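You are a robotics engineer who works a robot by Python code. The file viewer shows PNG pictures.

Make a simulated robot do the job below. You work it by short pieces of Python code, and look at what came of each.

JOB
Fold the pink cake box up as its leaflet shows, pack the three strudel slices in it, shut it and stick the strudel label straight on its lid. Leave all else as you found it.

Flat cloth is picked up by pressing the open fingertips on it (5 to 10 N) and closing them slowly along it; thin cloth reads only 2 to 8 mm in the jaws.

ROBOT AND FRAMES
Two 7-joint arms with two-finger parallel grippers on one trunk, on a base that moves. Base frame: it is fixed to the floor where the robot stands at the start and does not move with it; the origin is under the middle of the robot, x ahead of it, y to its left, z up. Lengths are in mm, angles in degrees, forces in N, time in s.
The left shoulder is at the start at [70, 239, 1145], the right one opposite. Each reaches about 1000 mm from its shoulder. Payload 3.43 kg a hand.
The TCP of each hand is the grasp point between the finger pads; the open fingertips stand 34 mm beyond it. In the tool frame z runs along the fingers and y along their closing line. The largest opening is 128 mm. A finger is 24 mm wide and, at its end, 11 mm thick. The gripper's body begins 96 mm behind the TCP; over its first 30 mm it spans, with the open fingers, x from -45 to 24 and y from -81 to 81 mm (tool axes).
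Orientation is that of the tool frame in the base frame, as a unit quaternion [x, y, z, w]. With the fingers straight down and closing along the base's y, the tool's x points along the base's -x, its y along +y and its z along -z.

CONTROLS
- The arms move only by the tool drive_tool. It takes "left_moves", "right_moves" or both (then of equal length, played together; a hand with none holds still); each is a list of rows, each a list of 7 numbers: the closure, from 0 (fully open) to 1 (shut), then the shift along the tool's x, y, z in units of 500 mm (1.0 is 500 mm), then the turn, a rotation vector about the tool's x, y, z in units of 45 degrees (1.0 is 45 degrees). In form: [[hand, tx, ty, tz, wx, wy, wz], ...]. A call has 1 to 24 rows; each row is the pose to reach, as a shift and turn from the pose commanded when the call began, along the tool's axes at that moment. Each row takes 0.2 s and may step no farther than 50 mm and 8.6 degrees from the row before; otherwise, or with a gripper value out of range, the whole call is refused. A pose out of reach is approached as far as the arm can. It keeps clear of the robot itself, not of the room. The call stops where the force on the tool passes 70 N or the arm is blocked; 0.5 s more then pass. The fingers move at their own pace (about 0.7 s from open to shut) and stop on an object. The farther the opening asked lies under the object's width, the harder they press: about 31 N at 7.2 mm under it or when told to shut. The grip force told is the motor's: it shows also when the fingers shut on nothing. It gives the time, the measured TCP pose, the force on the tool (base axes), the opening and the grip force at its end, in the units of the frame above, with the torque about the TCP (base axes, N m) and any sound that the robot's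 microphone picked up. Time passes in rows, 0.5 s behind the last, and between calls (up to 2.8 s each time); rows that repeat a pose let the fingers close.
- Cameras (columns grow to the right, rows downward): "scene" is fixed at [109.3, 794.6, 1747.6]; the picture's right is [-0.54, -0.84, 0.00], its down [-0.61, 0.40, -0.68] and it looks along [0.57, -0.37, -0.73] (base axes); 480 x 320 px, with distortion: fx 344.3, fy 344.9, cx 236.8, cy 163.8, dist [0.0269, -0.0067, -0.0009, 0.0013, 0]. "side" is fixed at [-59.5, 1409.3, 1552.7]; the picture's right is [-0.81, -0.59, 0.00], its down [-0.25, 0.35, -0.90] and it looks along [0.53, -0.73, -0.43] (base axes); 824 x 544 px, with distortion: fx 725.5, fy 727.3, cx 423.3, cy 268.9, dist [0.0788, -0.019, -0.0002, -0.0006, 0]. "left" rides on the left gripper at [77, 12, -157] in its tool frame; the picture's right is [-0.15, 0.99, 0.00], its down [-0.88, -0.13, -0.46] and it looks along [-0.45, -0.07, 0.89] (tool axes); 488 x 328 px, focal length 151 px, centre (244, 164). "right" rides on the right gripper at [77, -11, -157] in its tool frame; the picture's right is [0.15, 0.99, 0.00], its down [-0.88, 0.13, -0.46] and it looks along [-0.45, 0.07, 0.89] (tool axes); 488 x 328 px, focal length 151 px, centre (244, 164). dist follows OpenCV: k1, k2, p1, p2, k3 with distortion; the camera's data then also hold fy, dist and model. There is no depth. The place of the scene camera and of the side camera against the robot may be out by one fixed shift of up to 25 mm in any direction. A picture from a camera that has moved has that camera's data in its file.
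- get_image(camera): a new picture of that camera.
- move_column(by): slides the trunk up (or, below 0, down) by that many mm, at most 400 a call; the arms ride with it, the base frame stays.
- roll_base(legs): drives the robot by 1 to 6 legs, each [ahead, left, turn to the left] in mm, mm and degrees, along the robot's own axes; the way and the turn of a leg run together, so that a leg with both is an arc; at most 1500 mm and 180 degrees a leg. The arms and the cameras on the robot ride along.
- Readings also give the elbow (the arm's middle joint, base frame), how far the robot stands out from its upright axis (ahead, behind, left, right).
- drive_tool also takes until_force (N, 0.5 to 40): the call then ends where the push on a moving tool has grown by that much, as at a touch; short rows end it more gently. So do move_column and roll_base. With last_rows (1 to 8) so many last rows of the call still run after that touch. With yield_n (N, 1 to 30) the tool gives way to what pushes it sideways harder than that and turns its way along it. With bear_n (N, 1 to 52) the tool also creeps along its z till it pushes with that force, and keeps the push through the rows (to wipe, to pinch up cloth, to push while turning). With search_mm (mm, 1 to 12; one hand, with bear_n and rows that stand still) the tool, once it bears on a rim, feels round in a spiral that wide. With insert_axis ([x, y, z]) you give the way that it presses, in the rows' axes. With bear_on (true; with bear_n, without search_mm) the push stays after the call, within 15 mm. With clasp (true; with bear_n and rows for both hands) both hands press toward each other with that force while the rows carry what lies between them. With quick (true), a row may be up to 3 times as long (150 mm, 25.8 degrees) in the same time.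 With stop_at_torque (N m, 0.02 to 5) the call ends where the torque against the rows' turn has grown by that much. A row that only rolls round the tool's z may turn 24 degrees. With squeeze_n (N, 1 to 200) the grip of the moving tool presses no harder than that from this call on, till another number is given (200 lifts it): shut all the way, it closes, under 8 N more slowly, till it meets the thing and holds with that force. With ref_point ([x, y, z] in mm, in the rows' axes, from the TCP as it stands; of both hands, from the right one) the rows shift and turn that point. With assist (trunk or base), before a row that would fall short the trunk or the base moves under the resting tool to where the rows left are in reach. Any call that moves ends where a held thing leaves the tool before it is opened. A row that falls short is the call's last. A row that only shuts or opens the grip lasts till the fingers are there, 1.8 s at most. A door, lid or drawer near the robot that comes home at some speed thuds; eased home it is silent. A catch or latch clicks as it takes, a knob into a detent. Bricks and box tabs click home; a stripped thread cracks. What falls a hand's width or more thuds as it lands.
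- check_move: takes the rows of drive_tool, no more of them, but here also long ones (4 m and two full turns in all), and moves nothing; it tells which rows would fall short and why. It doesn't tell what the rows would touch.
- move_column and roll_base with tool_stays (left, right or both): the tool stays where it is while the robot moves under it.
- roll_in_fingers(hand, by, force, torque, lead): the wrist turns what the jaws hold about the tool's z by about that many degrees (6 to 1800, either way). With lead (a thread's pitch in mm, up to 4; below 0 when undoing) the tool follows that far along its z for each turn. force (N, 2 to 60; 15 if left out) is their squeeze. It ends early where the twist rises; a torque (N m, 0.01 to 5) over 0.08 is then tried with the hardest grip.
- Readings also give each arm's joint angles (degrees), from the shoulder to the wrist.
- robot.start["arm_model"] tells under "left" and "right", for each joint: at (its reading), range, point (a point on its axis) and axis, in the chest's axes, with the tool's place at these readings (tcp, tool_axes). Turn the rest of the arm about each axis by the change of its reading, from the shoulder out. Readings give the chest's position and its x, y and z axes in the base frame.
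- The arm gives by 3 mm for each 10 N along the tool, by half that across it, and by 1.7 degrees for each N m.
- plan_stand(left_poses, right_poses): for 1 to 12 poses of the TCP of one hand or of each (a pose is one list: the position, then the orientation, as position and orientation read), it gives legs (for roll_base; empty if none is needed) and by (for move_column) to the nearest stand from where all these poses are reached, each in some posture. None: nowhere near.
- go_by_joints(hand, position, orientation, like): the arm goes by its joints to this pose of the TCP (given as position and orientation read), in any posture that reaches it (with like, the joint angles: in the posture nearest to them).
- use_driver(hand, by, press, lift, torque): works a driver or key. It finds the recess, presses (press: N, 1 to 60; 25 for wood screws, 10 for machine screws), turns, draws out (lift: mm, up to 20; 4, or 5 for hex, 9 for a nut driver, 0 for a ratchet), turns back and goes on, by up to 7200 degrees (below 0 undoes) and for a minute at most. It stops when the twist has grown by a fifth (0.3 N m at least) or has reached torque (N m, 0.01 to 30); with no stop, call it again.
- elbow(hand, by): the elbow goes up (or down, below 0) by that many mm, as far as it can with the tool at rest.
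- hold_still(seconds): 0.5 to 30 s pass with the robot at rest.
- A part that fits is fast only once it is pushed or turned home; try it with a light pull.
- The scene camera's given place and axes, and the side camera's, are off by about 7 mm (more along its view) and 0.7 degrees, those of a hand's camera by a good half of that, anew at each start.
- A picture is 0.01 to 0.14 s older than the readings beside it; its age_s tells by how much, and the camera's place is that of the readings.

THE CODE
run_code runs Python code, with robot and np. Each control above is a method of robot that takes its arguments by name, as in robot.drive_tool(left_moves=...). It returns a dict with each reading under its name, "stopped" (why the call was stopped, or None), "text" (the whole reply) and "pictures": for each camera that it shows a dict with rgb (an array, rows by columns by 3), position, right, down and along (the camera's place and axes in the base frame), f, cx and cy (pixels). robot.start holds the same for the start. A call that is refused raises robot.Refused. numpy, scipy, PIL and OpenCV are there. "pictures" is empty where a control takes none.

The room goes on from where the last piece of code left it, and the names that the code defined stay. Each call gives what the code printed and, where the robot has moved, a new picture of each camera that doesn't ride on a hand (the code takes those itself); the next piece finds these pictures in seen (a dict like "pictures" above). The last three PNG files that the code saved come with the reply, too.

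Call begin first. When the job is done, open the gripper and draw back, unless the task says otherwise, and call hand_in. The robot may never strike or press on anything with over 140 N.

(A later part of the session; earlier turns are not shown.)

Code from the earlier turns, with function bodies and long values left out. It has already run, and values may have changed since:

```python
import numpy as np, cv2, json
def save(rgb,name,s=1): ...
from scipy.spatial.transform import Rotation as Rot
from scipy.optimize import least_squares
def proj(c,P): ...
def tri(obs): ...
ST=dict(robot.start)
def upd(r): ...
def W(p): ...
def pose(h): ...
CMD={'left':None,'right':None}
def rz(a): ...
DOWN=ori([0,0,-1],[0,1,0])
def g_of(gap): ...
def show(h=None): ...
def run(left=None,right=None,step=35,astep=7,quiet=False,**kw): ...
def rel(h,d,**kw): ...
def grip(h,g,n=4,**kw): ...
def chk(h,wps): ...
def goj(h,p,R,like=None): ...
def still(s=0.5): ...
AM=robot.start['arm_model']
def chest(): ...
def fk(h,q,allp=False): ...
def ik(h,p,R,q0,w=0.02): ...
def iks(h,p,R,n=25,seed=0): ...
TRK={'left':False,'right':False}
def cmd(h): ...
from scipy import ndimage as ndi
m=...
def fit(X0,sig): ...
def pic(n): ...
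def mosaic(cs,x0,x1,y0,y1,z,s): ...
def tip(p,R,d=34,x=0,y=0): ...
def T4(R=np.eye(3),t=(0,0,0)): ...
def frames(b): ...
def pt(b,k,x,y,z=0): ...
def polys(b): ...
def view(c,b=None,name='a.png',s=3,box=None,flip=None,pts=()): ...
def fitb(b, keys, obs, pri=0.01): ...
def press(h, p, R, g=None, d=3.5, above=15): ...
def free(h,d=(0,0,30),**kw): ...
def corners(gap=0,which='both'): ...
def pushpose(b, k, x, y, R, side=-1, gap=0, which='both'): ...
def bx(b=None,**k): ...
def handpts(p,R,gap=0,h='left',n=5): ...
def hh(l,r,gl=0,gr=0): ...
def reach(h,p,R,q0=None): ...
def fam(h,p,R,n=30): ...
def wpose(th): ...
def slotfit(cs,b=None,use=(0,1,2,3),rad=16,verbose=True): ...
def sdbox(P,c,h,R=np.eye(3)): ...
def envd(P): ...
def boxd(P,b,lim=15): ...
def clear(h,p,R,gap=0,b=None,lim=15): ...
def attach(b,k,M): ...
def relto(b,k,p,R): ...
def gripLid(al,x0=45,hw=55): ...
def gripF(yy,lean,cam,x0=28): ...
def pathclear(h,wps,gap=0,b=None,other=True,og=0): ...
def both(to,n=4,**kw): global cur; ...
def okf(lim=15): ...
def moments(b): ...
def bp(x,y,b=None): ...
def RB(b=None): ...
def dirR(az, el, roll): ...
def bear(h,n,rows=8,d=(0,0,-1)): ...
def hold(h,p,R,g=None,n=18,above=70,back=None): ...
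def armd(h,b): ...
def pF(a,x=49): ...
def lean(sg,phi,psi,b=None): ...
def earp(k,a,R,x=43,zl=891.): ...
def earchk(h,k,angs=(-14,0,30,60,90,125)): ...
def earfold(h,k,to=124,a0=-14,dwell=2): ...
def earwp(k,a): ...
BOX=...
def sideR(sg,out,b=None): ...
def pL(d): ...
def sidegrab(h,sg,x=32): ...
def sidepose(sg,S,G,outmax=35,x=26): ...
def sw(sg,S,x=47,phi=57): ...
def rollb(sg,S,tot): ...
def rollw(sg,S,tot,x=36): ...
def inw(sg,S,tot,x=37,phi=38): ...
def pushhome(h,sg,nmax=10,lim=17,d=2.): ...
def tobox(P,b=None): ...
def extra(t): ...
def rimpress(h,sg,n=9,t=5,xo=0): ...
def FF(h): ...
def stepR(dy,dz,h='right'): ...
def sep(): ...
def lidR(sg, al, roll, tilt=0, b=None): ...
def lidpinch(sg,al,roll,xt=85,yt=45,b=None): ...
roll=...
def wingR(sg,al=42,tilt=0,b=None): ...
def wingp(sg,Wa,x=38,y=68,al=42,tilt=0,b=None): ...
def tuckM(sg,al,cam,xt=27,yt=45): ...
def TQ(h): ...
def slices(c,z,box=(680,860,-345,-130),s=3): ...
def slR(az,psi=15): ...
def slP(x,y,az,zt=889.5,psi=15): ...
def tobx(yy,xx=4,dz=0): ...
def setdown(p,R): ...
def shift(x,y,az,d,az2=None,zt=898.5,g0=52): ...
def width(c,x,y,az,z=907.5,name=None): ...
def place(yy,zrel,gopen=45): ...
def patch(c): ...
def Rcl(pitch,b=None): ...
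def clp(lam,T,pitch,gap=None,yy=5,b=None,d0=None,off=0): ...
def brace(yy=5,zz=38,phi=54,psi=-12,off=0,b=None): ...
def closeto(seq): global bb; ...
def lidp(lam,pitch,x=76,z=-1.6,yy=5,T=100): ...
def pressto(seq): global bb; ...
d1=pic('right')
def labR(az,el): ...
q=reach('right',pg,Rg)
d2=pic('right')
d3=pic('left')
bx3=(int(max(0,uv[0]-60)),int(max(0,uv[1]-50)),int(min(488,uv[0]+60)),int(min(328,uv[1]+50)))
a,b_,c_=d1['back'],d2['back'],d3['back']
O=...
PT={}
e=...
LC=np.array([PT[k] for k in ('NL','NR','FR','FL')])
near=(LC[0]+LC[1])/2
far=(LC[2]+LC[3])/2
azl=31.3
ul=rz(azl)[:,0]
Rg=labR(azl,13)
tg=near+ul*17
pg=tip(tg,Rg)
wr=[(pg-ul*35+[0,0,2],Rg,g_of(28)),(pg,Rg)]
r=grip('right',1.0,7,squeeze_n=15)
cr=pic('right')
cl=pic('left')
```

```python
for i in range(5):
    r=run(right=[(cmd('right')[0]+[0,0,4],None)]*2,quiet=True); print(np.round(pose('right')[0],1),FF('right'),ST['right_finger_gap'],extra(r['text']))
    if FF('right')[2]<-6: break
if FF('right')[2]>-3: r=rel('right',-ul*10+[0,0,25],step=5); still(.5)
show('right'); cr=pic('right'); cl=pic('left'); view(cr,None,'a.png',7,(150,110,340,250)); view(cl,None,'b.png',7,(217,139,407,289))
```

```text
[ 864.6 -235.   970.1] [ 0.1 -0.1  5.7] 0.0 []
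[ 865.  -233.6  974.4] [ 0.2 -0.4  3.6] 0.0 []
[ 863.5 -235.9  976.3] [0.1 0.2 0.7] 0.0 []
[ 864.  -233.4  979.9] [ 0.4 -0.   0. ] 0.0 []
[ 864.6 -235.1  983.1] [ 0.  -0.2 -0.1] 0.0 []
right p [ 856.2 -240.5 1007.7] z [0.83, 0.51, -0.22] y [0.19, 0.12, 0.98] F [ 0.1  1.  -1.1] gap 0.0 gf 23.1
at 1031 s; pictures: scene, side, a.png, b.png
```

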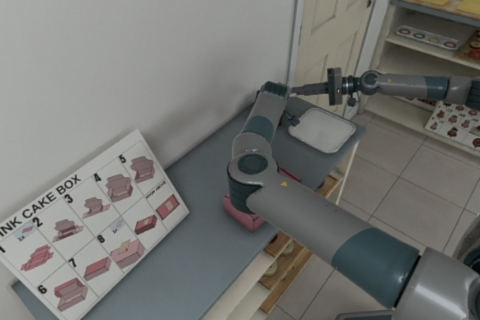

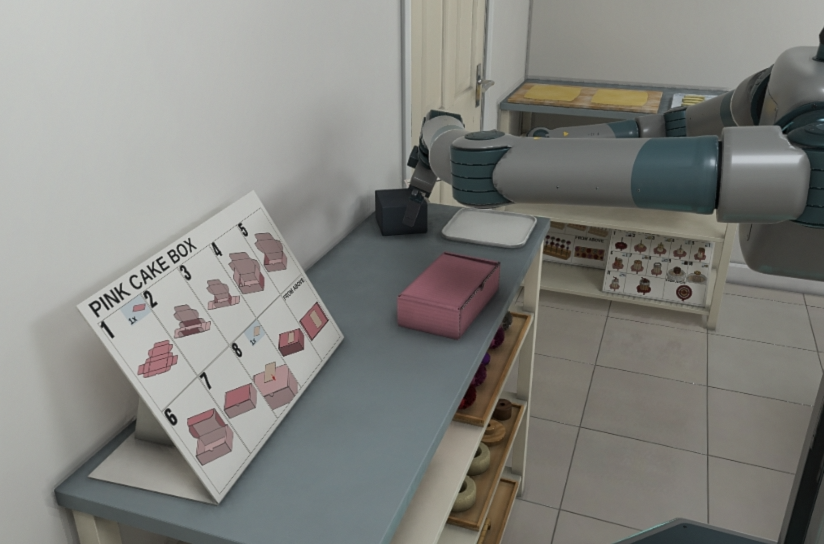

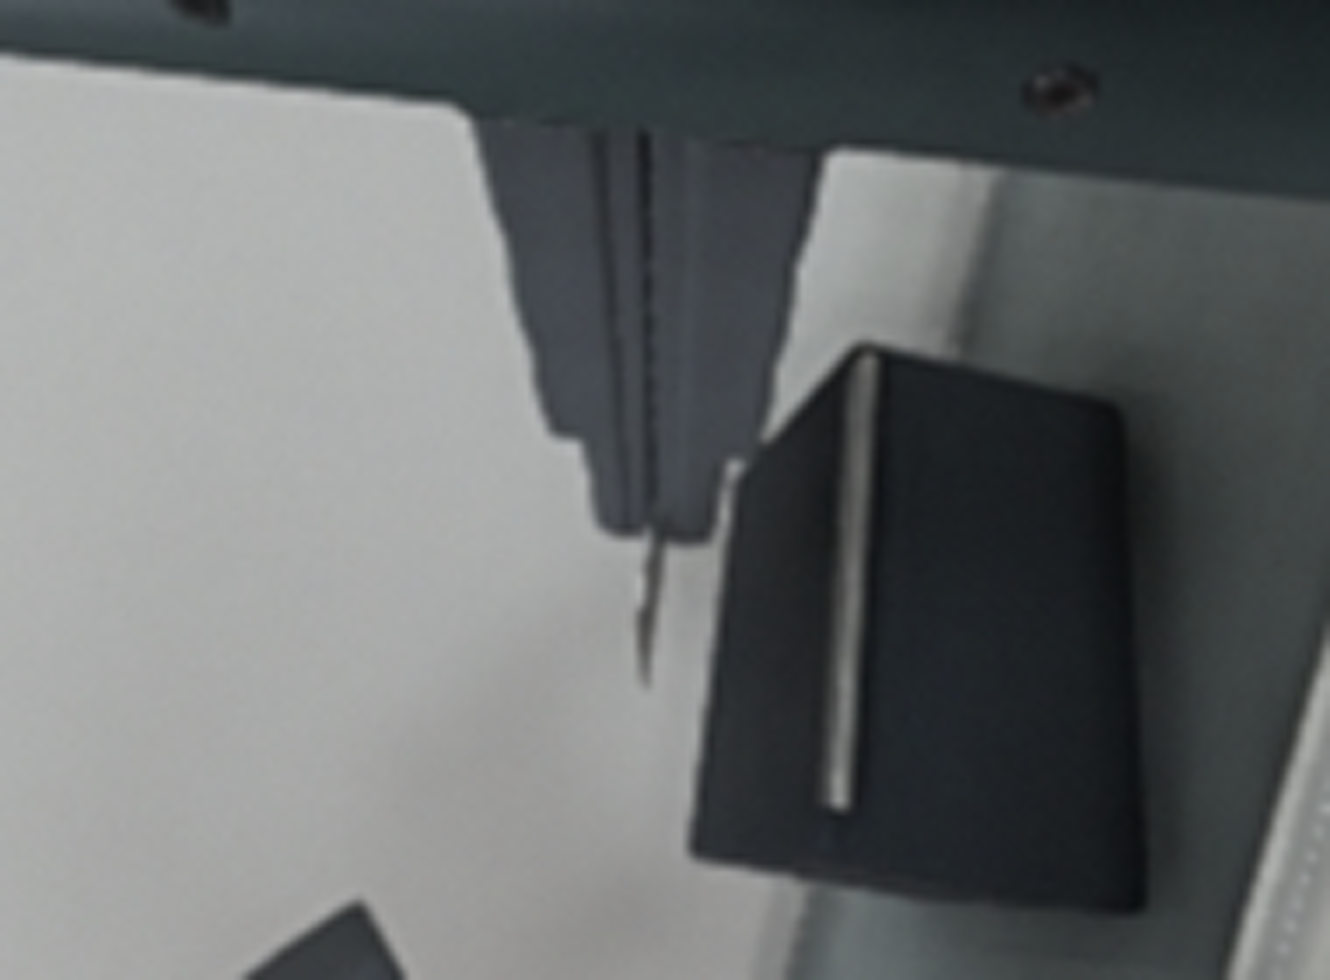

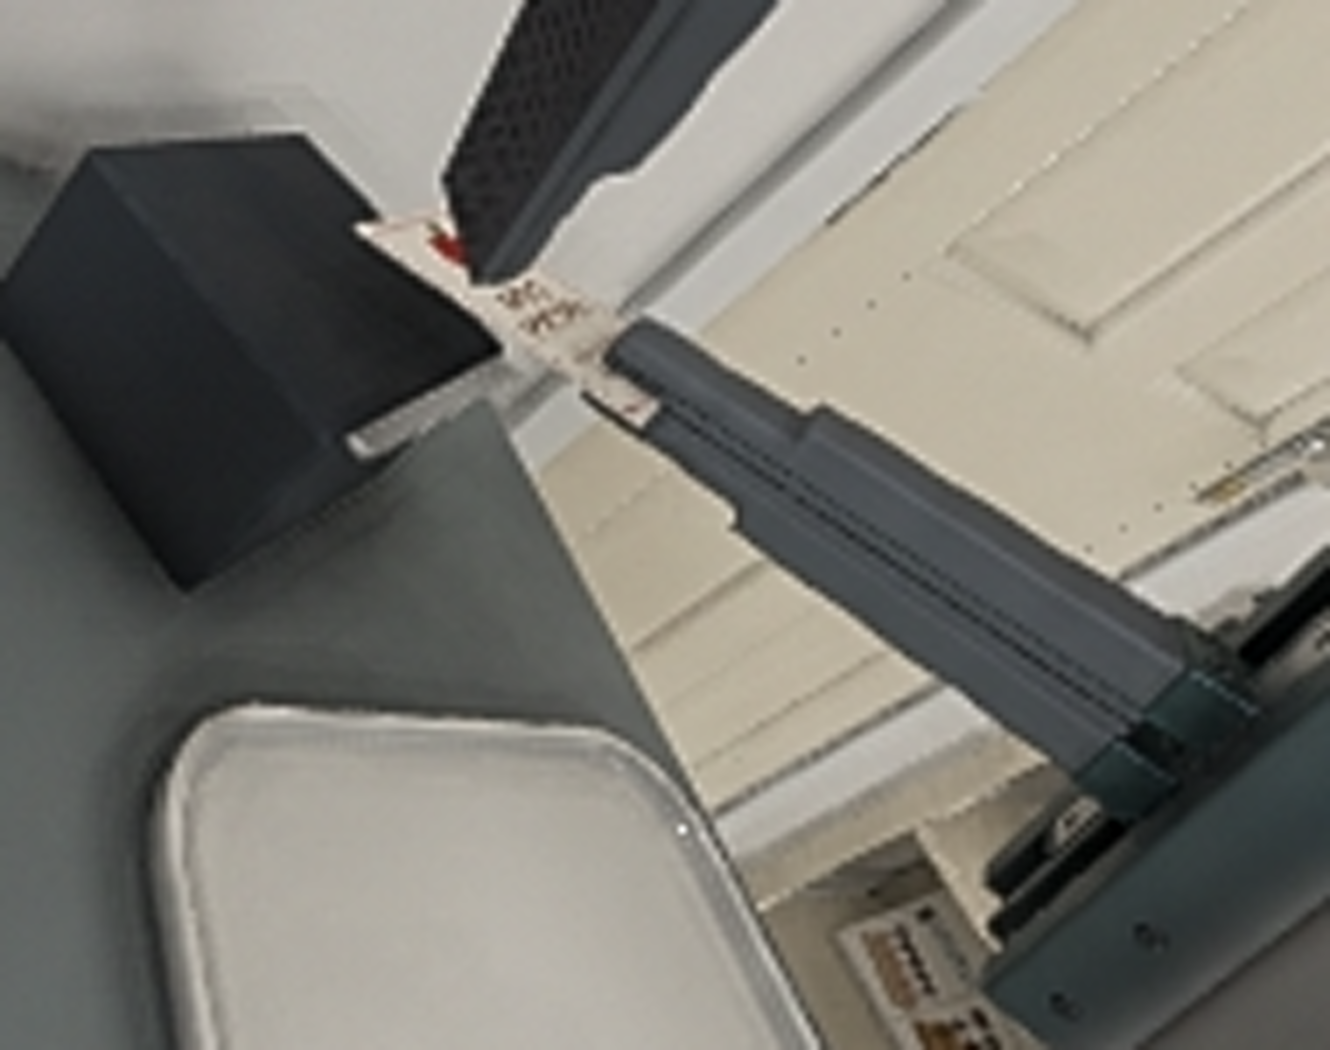

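```python
TRK['left']=False
c=bp(62,-15)
wl=[(np.array([800,60,1060.]),lean(1,25,15)),(np.array([c[0],c[1],1010.]),RB()@DOWN)]
pathclear('left',wl,120,BOX); chk('left',wl); run(left=wl); still(.5)
t1=pic('left'); view(t1,BOX,'a.png',6,(130,120,350,290)); 
def orthoB(c,z,b=None,s=4,hx=75,hy=125):
    b=BOX if b is None else b
    u,v=np.meshgrid(hx-(np.arange(2*hx*s)+.5)/s,hy-(np.arange(2*hy*s)+.5)/s,indexing='ij')
    P=np.stack([u,v,0*u],-1).reshape(-1,3)@RB(b).T+[b['x'],b['y'],z]; uv=proj(c,P).astype(np.float32)
    return cv2.remap(np.ascontiguousarray(c['rgb']),uv[:,0].reshape(u.shape),uv[:,1].reshape(u.shape),cv2.INTER_CUBIC)
def rect(im,x0,x1,y0,y1,col=(0,255,0),s=4,hx=75,hy=125):
    cv2.rectangle(im,(int(round((hy-y1)*s)),int(round((hx-x1)*s))),(int(round((hy-y0)*s)),int(round((hx-x0)*s))),col,1); return im
im=orthoB(t1,941.5); rect(im,-60.7,60.7,-111,111); rect(im,-57,61,-99,99,(0,255,255)); rect(im,-43.5,42.5,-49.3,11.7,(255,255,0)); save(im,'b.png')
def labpose(el,dz=0,dx=0,dy=0,daz=0,Lf=69.,zl=940.5):
    R=labR(BOX['yaw']+daz,el); c=bp(42.5+dx,-18.8+dy); F=np.array([c[0],c[1],zl+dz]); return (F-R[:,2]*(34+Lf),R)
wr=[(np.array([790,-240,1020.]),labR(25,15)),(np.array([680,-40,1030.]),labR(10,15)),labpose(15,45,-15),labpose(15,12)]
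chk('right',wr); print(wr[-1][0]); reach('right',*wr[-1]);
```

```text
env {} box {} hands 94
every row is in reach
right hand would fall short: row 3, 4 (row 3: joint 6, 7 at its end (1 is at the shoulder); short by 56.0 mm and 4.0 degrees; another posture of the arm reaches the last pose; with assist the robot looks for a place from which the rows are in reach)
[655.  155.9 979.2]
right err 7.4 q [  60.6   12.3 -103.1  122.3  -17.9 -115.  -172. ] margin 0 elbow [ 538.1 -154.1 1055.4]
at 1034 s; pictures: scene, side, a.png, b.png
```

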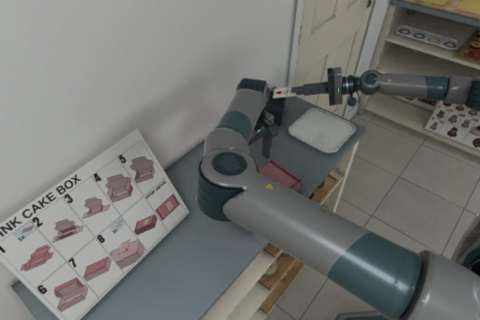

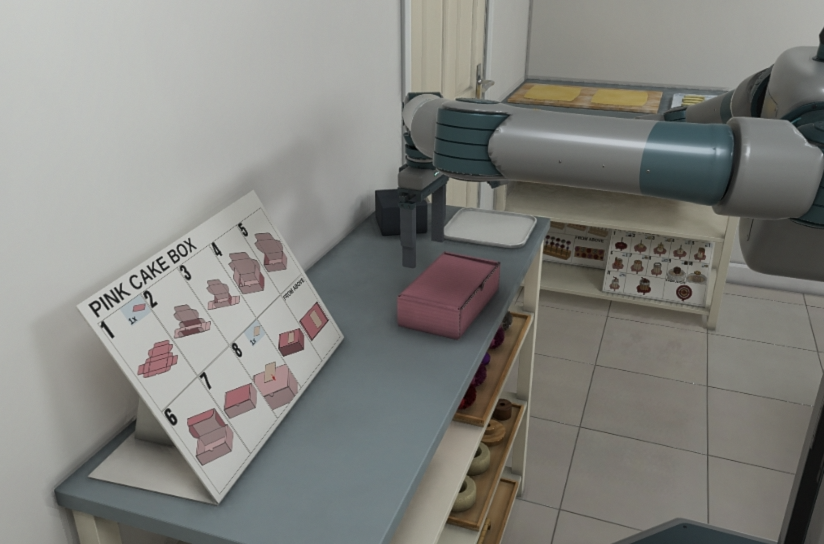

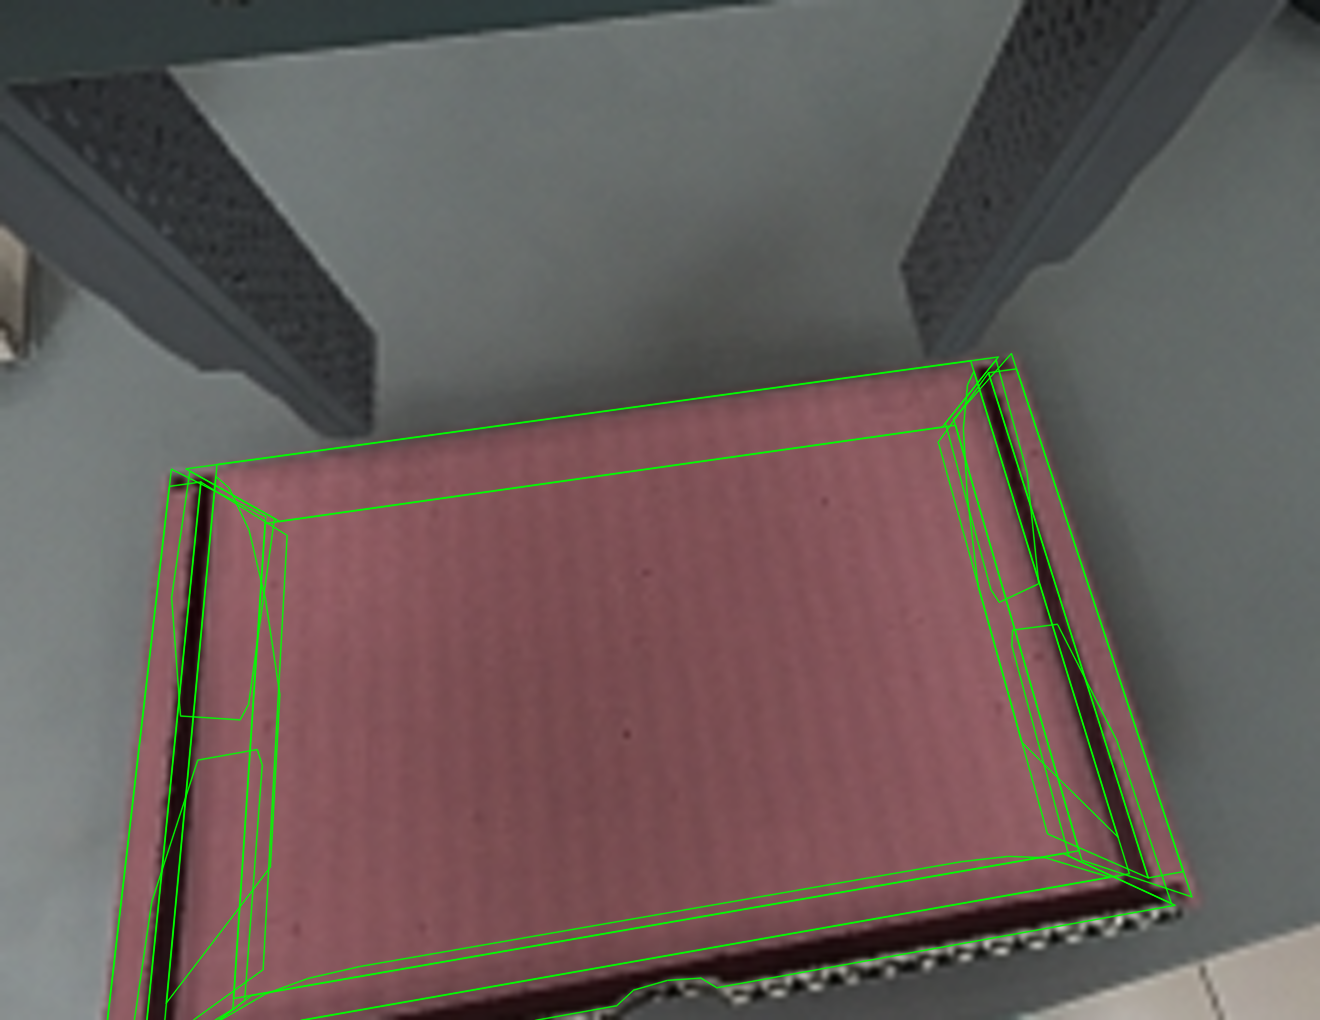

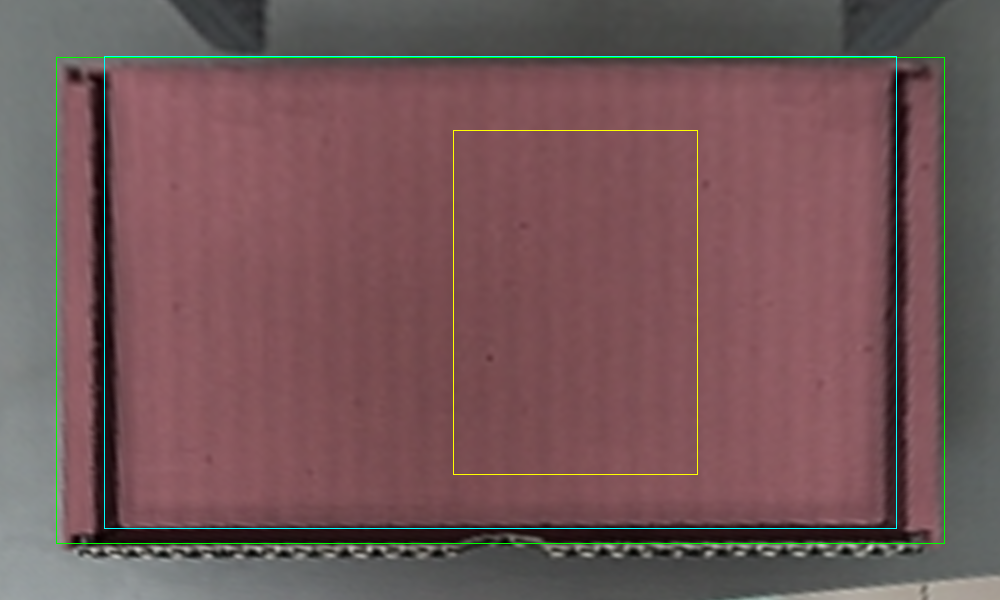

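```python
print(ST['robot x, y, heading'],chest()[0],ST['right_joint angles'],ST['left_joint angles'])
pP,RP=labpose(15,12); c=bp(46,-18.8); pin=(np.array([c[0],c[1],977.]),RB()@DOWN)
rg=np.array(AM['right']['range'])
for dx,dy in [(0,100),(-60,0),(-60,100),(-60,200),(-120,0),(-120,100),(-120,200),(-180,100)]:
    d=np.array([dx,dy,0.]); oR=iks('right',pP-d,RP,n=10); ql,el_=ik('left',pin[0]-d,pin[1],ST['left_joint angles'])
    print((dx,dy),[(round(m),np.round(q).astype(int).tolist()) for m,q in oR[:3]],'L',round(el_),np.round(ql).astype(int).tolist())
```

```text
[54.1, 170.6, 16.6] [ 106.3  148.  1271.5] [39.6, 60.7, -49.1, 89.9, -60.3, 12.2, -143.9] [93.5, 11.8, -99.8, 77.1, -84.5, 81.7, -120.3]
(0, 100) [(13, [2, 3, -36, 131, -41, -69, 123]), (6, [39, 26, -80, 131, -33, -102, 166]), (0, [-11, -23, -16, 131, -30, -48, 90])] L 0 [90, -1, -100, 66, -86, 80, -117]
(-60, 0) [(13, [8, -10, -38, 115, -48, -65, 125]), (3, [46, 13, -82, 115, -28, -101, 169]), (0, [63, 13, -100, 115, -14, -108, -172])] L 0 [90, 7, -100, 62, -85, 81, -129]
(-60, 100) [(20, [6, -2, -29, 124, -36, -63, 119]), (2, [46, 27, -80, 124, -26, -97, 170]), (0, [62, 27, -100, 124, -17, -103, -172])] L 0 [89, -8, -100, 46, -84, 82, -131]
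(-60, 200) [(15, [4, 5, -17, 129, -22, -61, 113]), (0, [1, -23, 5, 129, -7, -52, 72]), (0, [42, 41, -75, 129, -24, -87, 172])] L 12 [85, -23, -90, 24, -94, 83, -137]
(-120, 0) [(8, [13, -15, -30, 106, -46, -59, 122]), (0, [51, 13, -81, 106, -22, -94, 172]), (0, [8, -23, -22, 106, -46, -50, 112])] L 0 [88, -2, -99, 37, -84, 83, -145]
(-120, 100) [(16, [11, -7, -22, 115, -33, -58, 114]), (0, [49, 26, -78, 115, -21, -89, 172]), (0, [64, 27, -97, 115, -13, -94, -172])] L 9 [86, -21, -99, 10, -84, 82, -154]
(-120, 200) [(24, [10, 1, -13, 120, -19, -57, 108]), (0, [9, -23, 8, 120, -7, -50, 72]), (0, [45, 39, -73, 120, -19, -80, 172])] L 40 [85, -23, -90, 19, -94, 75, -143]
(-180, 100) [(12, [17, -11, -16, 105, -31, -53, 111]), (0, [52, 24, -76, 105, -18, -81, 172]), (0, [66, 25, -96, 105, -11, -85, -172])] L 42 [86, -19, -96, 10, -87, 74, -155]
at 1034 s; pictures: none, as the robot has not moved
```

```python
cb=np.r_[W(np.r_[ST['robot x, y, heading'][:2],0])[:2],0]
def inv(p,R,dx,dy,th): return (rz(-th)@(p-cb-[dx,dy,0])+cb,rz(-th)@R)
def ikm(h,p,R,q0):
    rg=np.array(AM[h]['range']); q0=np.clip(np.array(q0,float),rg[:,0]+1,rg[:,1]-1)
    def f(q):
        P,O=fk(h,q); m=np.minimum(q-rg[:,0],rg[:,1]-q); return np.r_[P-p,3*np.degrees(Rot.from_matrix(O.T@R).as_rotvec()),0.08*np.maximum(30-m,0),0.002*(q-q0)]
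    s=least_squares(f,q0,bounds=(rg[:,0],rg[:,1]),max_nfev=40); q=s.x; return q,np.linalg.norm(s.fun[:6]),float(np.min(np.minimum(q-rg[:,0],rg[:,1]-q)))
pin2=(np.array([c[0],c[1]+12,975.]),lean(1,20,5))
import time; t0=time.time()
for dx,dy,th in [(-60,200,0),(-60,300,0),(-60,200,-15),(-60,300,-15),(-60,300,-30),(-60,400,-30),(-20,400,-30),(-100,300,-20),(-100,400,-25),(-60,500,-40)]:
    qr,er,mr=ikm('right',*inv(pP,RP,dx,dy,th),[60,40,-100,110,-25,-70,-160]); ql,e2,ml=ikm('left',*inv(*pin2,dx,dy,th),ST['left_joint angles'])
    print((dx,dy,th),'R',round(er),round(mr),np.round(qr).astype(int).tolist(),'L',round(e2),round(ml),np.round(ql).astype(int).tolist())
print(time.time()-t0,[ (k,ST[k]) for k in ST if 'stands' in k or 'trunk tr' in k])
```

```text
(-60, 200, 0) R 0 15 [80, 36, -124, 129, -12, -99, -152] L 0 16 [83, -7, -90, 50, -87, 67, -130]
(-60, 300, 0) R 0 14 [81, 52, -124, 130, -20, -85, -154] L 10 0 [83, -23, -90, 27, -85, 65, -137]
(-60, 200, -15) R 0 22 [85, 18, -125, 119, -7, -90, -150] L 0 41 [85, 18, -93, 72, -89, 64, -115]
(-60, 300, -15) R 0 20 [85, 32, -126, 120, -14, -79, -152] L 0 26 [84, 3, -90, 54, -90, 66, -119]
(-60, 300, -30) R 0 21 [87, 14, -126, 109, -11, -70, -150] L 0 50 [87, 27, -96, 75, -90, 61, -105]
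(-60, 400, -30) R 0 22 [87, 26, -125, 106, -18, -57, -150] L 0 35 [86, 12, -95, 55, -87, 62, -111]
(-20, 400, -30) R 0 21 [87, 29, -126, 113, -19, -61, -151] L 0 37 [86, 14, -96, 65, -91, 62, -102]
(-100, 300, -20) R 0 22 [87, 24, -125, 110, -11, -71, -150] L 0 31 [85, 8, -94, 50, -84, 64, -124]
(-100, 400, -25) R 0 23 [87, 28, -124, 103, -16, -56, -149] L 0 19 [84, -4, -90, 25, -83, 66, -132]
(-60, 500, -40) R 0 26 [86, 21, -121, 90, -24, -37, -145] L 0 34 [86, 11, -95, 42, -85, 62, -114]
2.2457213401794434 [('trunk travel left (down, up)', [-752.0, 188.0]), ('stands out', [792.0, 299.0, 370.0, 683.0])]
at 1034 s; pictures: none, as the robot has not moved
```

```python
TRK['left']=TRK['right']=False
run(left=[(pose('left')[0]+[0,0,50],None)],right=[(pose('right')[0]+[-25,-10,40],None)],step=15)
r=roll([[-60,0,0],[0,200,-15]]); still(.5); show(); print(chest()[0],ST['right_joint angles'],extra(r['text']))
hov=labpose(15,70,-20); q,e,m=ikm('right',*hov,[85,18,-125,119,-7,-90,-150]); print(np.round(hov[0]),np.round(q),e,m)
cl=pic('left'); view(cl,BOX,'a.png')
```

```text
Traceback (most recent call last):
  File "code151", line 3, in <module>
    r=roll([[-60,0,0],[0,200,-15]]); still(.5); show(); print(chest()[0],ST['right_joint angles'],extra(r['text']))
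TypeError: 'int' object is not callable
at 1036 s; pictures: scene, side
```

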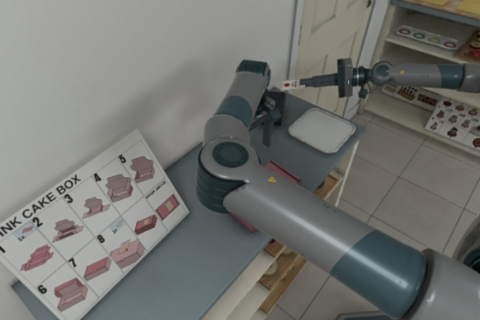

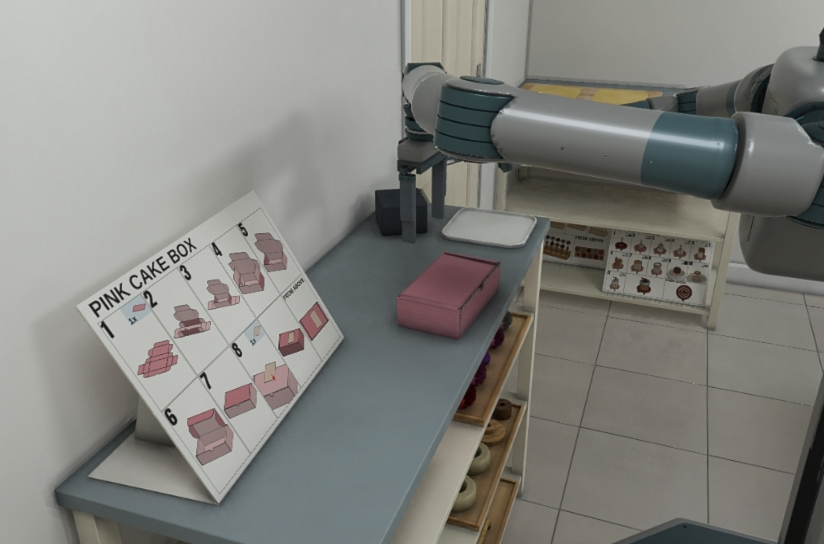

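```python
def rollb_(legs,**kw):
    r=upd(robot.roll_base(legs=legs,**kw)); CMD['left']=CMD['right']=None; print(r['stopped'],ST['robot x, y, heading']); return r
r=rollb_([[-60,0,0],[0,200,0],[0,0,-15]]); print(extra(r['text'])); still(.5); show(); print(chest()[0],ST['right_joint angles'])
hov=labpose(15,70,-20); q,e,m=ikm('right',*hov,[85,18,-125,119,-7,-90,-150]); print(np.round(hov[0]),np.round(q),e,m)
cl=pic('left'); view(cl,BOX,'a.png')
```

```text
None [-60.1, 344.4, 1.8]
[]
left p [ 695.7  181.6 1061.2] z [-0.0, 0.0, -1.0] y [0.34, 0.94, 0.0] F [0.9 0.8 0. ] gap 119.8 gf 0.1
right p [ 649.  -221.8 1049.7] z [0.93, 0.28, -0.22] y [0.21, 0.06, 0.98] F [ 0.1  0.4 -1. ] gap 0.0 gf 23.6
[  47.9  347.  1271.9] [43.4, 67.3, -53.7, 96.4, -62.3, 9.8, -136.4]
[ 635.  158. 1037.] [  92.   18. -125.  127.   -1.  -95. -149.] 0.03583454306266272 16.577251862311186
at 1040 s; pictures: scene, side, a.png
```

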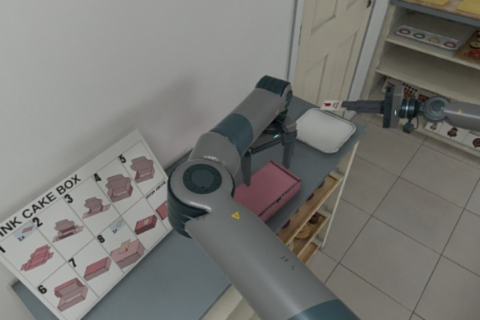

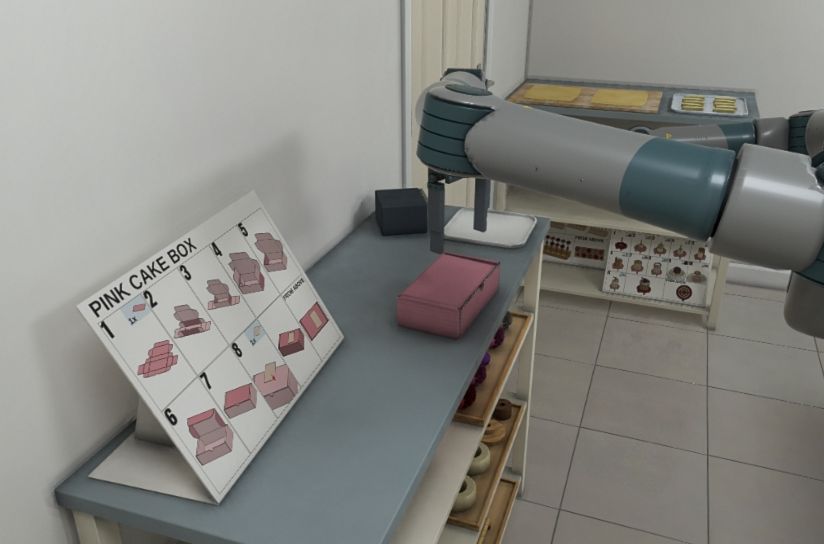

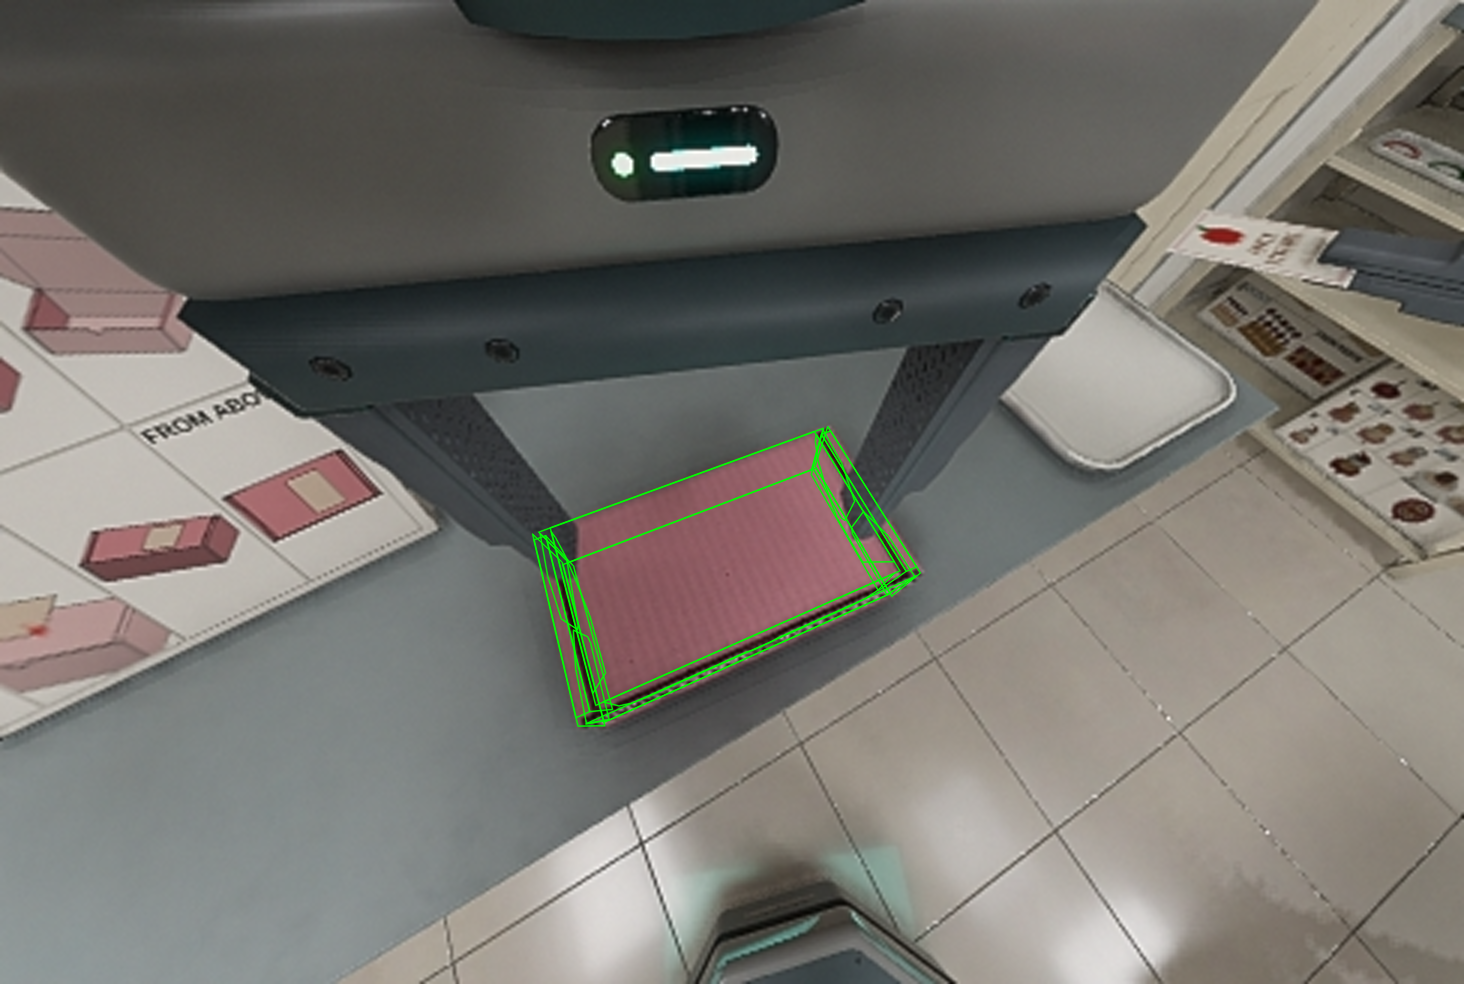

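```python
wl=[(np.array([780,270,1070.]),lean(1,20,5),1.0)]; pathclear('left',wl,120,BOX); chk('left',wl); run(left=wl)
mid=(np.array([630,20,1080.]),labR(BOX['yaw'],15)); qm,e,m=ikm('right',*mid,[92,30,-125,120,-5,-70,-149]); print(np.round(qm),e,m)
q0=np.array(ST['right_joint angles'])
for t in np.linspace(0,1,9):
    P,O,J=fk('right',q0+(qm-q0)*t,True); print(round(t,2),np.round(P),np.round(O[:,2],2),'labeltip',np.round(P+O[:,2]*103),'elbow',np.round(J[3]),clear('right',P,O,0,BOX)[0],hh(pose('left'),(P,O)))
```

```text
env {} box {} hands 318
every row is in reach
[  99.   41. -128.  132.   -7.  -77. -154.] 0.03613644329487334 12.087944175013405
0.0 [ 646. -223. 1053.] [ 0.9  0.3 -0.2] labeltip [ 742. -194. 1030.] elbow [  90. -312. 1147.] {} 451.7
0.12 [ 673. -157. 1080.] [ 0.9  0.3 -0.1] labeltip [ 770. -126. 1071.] elbow [ 123. -307. 1146.] {} 377.1
0.25 [ 689.  -99. 1103.] [ 0.9  0.3 -0. ] labeltip [ 787.  -67. 1102.] elbow [ 156. -302. 1152.] {} 313.9
0.38 [ 697.  -48. 1118.] [1.  0.3 0. ] labeltip [ 796.  -19. 1121.] elbow [ 189. -295. 1164.] {} 262.2
0.5 [ 698.   -7. 1123.] [1.  0.3 0. ] labeltip [ 798.   19. 1125.] elbow [ 221. -287. 1182.] {} 222.1
0.62 [ 691.   23. 1118.] [ 1.   0.2 -0. ] labeltip [ 792.   45. 1116.] elbow [ 250. -278. 1206.] {} 196.5
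0.75 [ 678.   39. 1106.] [ 1.   0.1 -0.1] labeltip [ 779.   54. 1096.] elbow [ 276. -267. 1235.] {} 189.1
0.88 [ 657.   39. 1091.] [ 1.   0.1 -0.2] labeltip [ 758.   44. 1072.] elbow [ 297. -255. 1269.] {} 202.9
1.0 [ 630.   20. 1080.] [ 1.  -0.1 -0.3] labeltip [ 729.   12. 1053.] elbow [ 313. -241. 1307.] {} 236.0
at 1041 s; pictures: scene, side
```

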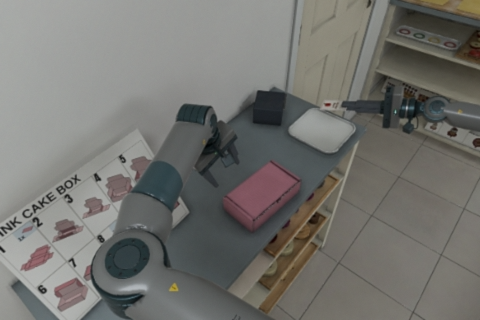

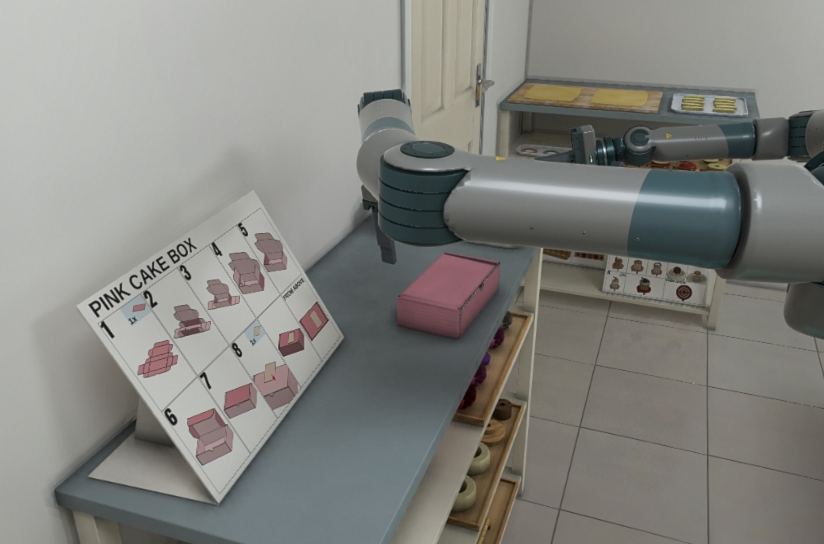

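```python
r=goj('right',*mid,like=[float(x) for x in qm]); print(extra(r['text']),ST['right_joint angles']); show('right')
wr=[labpose(15,70,-10),labpose(15,25)]; r=chk('right',wr+[labpose(15,0),labpose(15,15,-55)])
if 'every row' in r['text'] and ST['right_finger_gap']<1:
    pathclear('right',wr,0,BOX); run(right=wr[:1],step=20); run(right=wr[1:],step=10)
    c=bp(75,-18.8); wl=[(np.array([c[0],c[1]+40,1040.]),lean(1,8,0)),(np.array([c[0],c[1],1005.]),RB()@DOWN)]
    pathclear('left',wl,0,BOX); chk('left',wl); run(left=wl,step=15); still(.5)
    cl=pic('left'); cr=pic('right'); view(cl,None,'a.png',6,(130,130,350,300)); view(cr,None,'b.png',6,(150,110,370,280)); show(); print(ST['right_joint angles'])
```

```text
[] [87.3, 43.9, -118.7, 130.3, -11.7, -76.6, -161.0]
right p [ 630.7   20.2 1080.1] z [0.96, -0.08, -0.26] y [0.26, -0.02, 0.97] F [ 0.1  0.2 -0.5] gap 0.0 gf 23.6
every row is in reach
env {} box {} hands 121
env {} box {} hands 81
every row is in reach
left p [ 787.   143.3 1006.3] z [0.0, 0.0, -1.0] y [0.08, 1.0, 0.0] F [-0.4 -0.2  0.5] gap 0.0 gf 8.3
right p [655.4 155.1 991.5] z [0.96, -0.08, -0.26] y [0.26, -0.02, 0.96] F [0.7 0.2 0.4] gap 0.0 gf 22.9
[77.9, 21.0, -120.6, 117.6, -12.3, -89.2, -155.6]
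at 1056 s; pictures: scene, side, a.png, b.png
```

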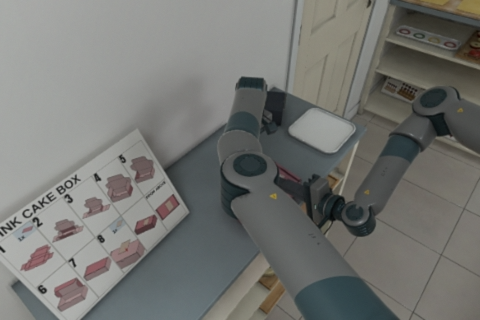

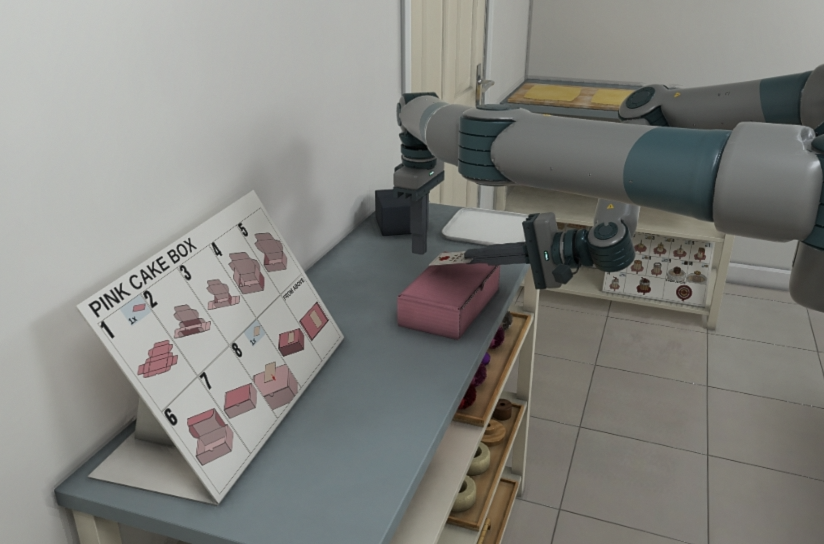

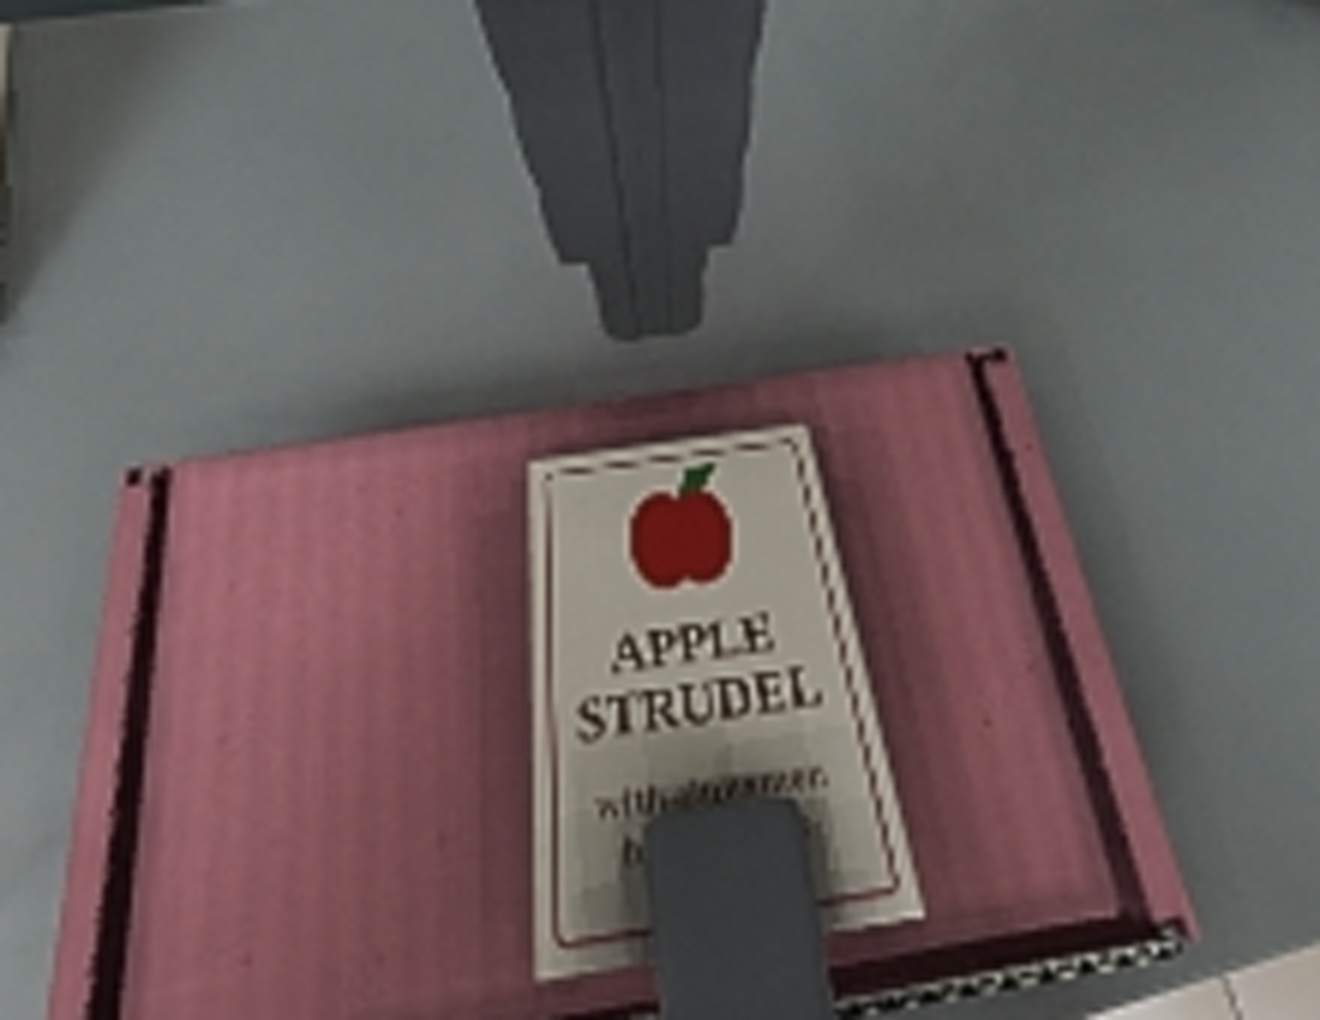

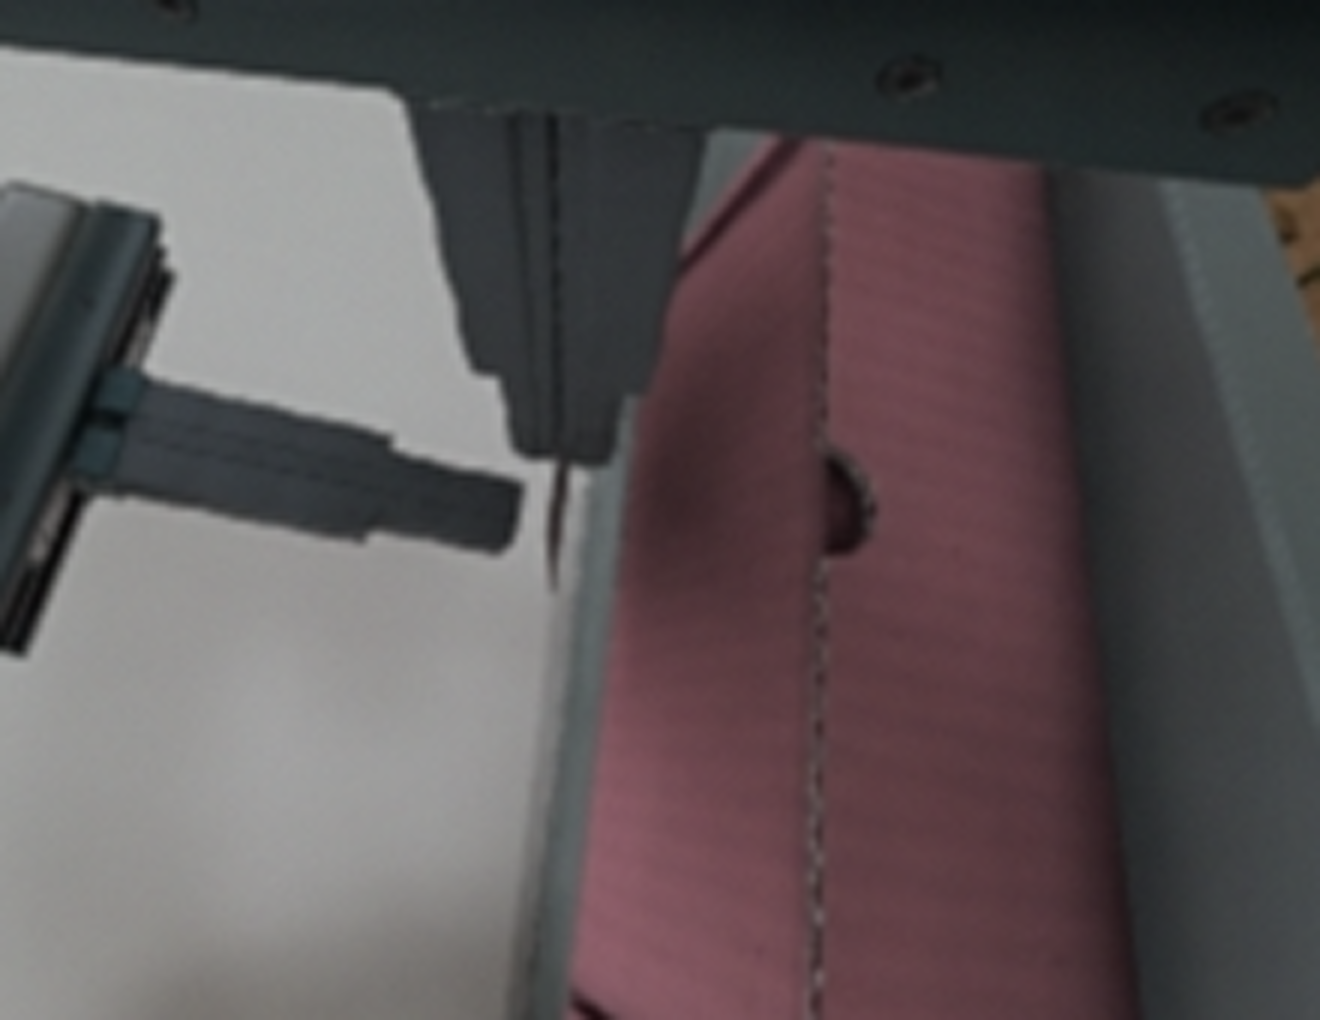

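```python
def avgpic(n,k=4):
    cs=[pic(n) for i in range(k)]; c=dict(cs[-1]); c['rgb']=np.mean([x['rgb'] for x in cs],0).astype(np.float32); return c
def samp(c,P,ch):
    uv=proj(c,P.reshape(-1,3)); f=c['rgb'].astype(float); f=ch(f)
    return ndi.map_coordinates(f,[uv[:,1],uv[:,0]],order=1).reshape(P.shape[:-1])
def edge(c,O,e1,e2,ts,s0,half,ch,mode):
    # along e1 at ts, across e2 round s0; mode +1/-1: rising/falling step, 0: dark line
    ss=np.arange(s0-half,s0+half,.2); P=O+ts[:,None,None]*e1+ss[None,:,None]*e2; I=samp(c,P,ch)
    G=-ndi.gaussian_filter1d(I,4,axis=1) if mode==0 else mode*ndi.gaussian_filter1d(I,4,axis=1,order=1)
    s=ss[G.argmax(1)]; k=np.ones(len(ts),bool)
    for it in range(3):
        a=np.polyfit(ts[k],s[k],1); rr=s-np.polyval(a,ts); k=np.abs(rr)<max(.6,2*np.median(np.abs(rr))*1.5)
    return a[1],np.degrees(a[0])
Gc=lambda f:f[...,1]; Rc=lambda f:f[...,0]; RG=lambda f:f[...,0]-f[...,1]
def boxmeas(c,z=941.):
    O=np.array([BOX['x'],BOX['y'],z]); ex,ey=RB()[:,0],RB()[:,1]; t=np.arange(-48,50,1.)
    L=edge(c,O,ex,ey,t,109.5,6,RG,-1); Rr=edge(c,O,ex,ey,t,-109.5,6,RG,1)
    t2=np.r_[np.arange(-92,-35,1.),np.arange(0,92,1.)]; Bk=edge(c,O,ey,ex,t2,59,6,RG,-1)
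    print('box: left',np.round(L,2),'right',np.round(Rr,2),'back',np.round(Bk,2)); return L,Rr,Bk
def labmeas(c,O,ex,ey,half=6,tl=np.arange(-38,38,1.)):
    L=edge(c,O,ex,ey,tl,30.5,half,Gc,-1); Rr=edge(c,O,ex,ey,tl,-30.5,half,Gc,1)
    t=np.r_[np.arange(-27,-15,.5),np.arange(15,27,.5)]; Fa=edge(c,O,ey,ex,t,43,half,Gc,-1); Ne=edge(c,O,ey,ex,t,-43,half,Gc,1)
    print('label: left',np.round(L,2),'right',np.round(Rr,2),'far',np.round(Fa,2),'near',np.round(Ne,2)); return L,Rr,Fa,Ne
cl=avgpic('left'); boxmeas(cl); boxmeas(t1)
p,R=pose('right'); labmeas(cl,p+R[:,2]*(34+69-43),R[:,2],R[:,0]); print('tool az',np.degrees(np.arctan2(R[1,2],R[0,2])),'roll',np.degrees(np.arcsin(R[2,0])),'far edge',tobox(p+R[:,2]*103))
```

```text
box: left [108.9   0.4] right [-110.5    0.1] back [59.2 -0.2]
box: left [109.7   0.4] right [-109.9    0. ] back [59.  -0.2]
label: left [29.1 -0.2] right [-31.1  -0.3] far [41.9  0.2] near [-43.3   0.3]
tool az -5.024541700956823 roll -0.2648624665733578 far edge [ 42.8 -19.8  83.1]
at 1056 s; pictures: none, as the robot has not moved
```

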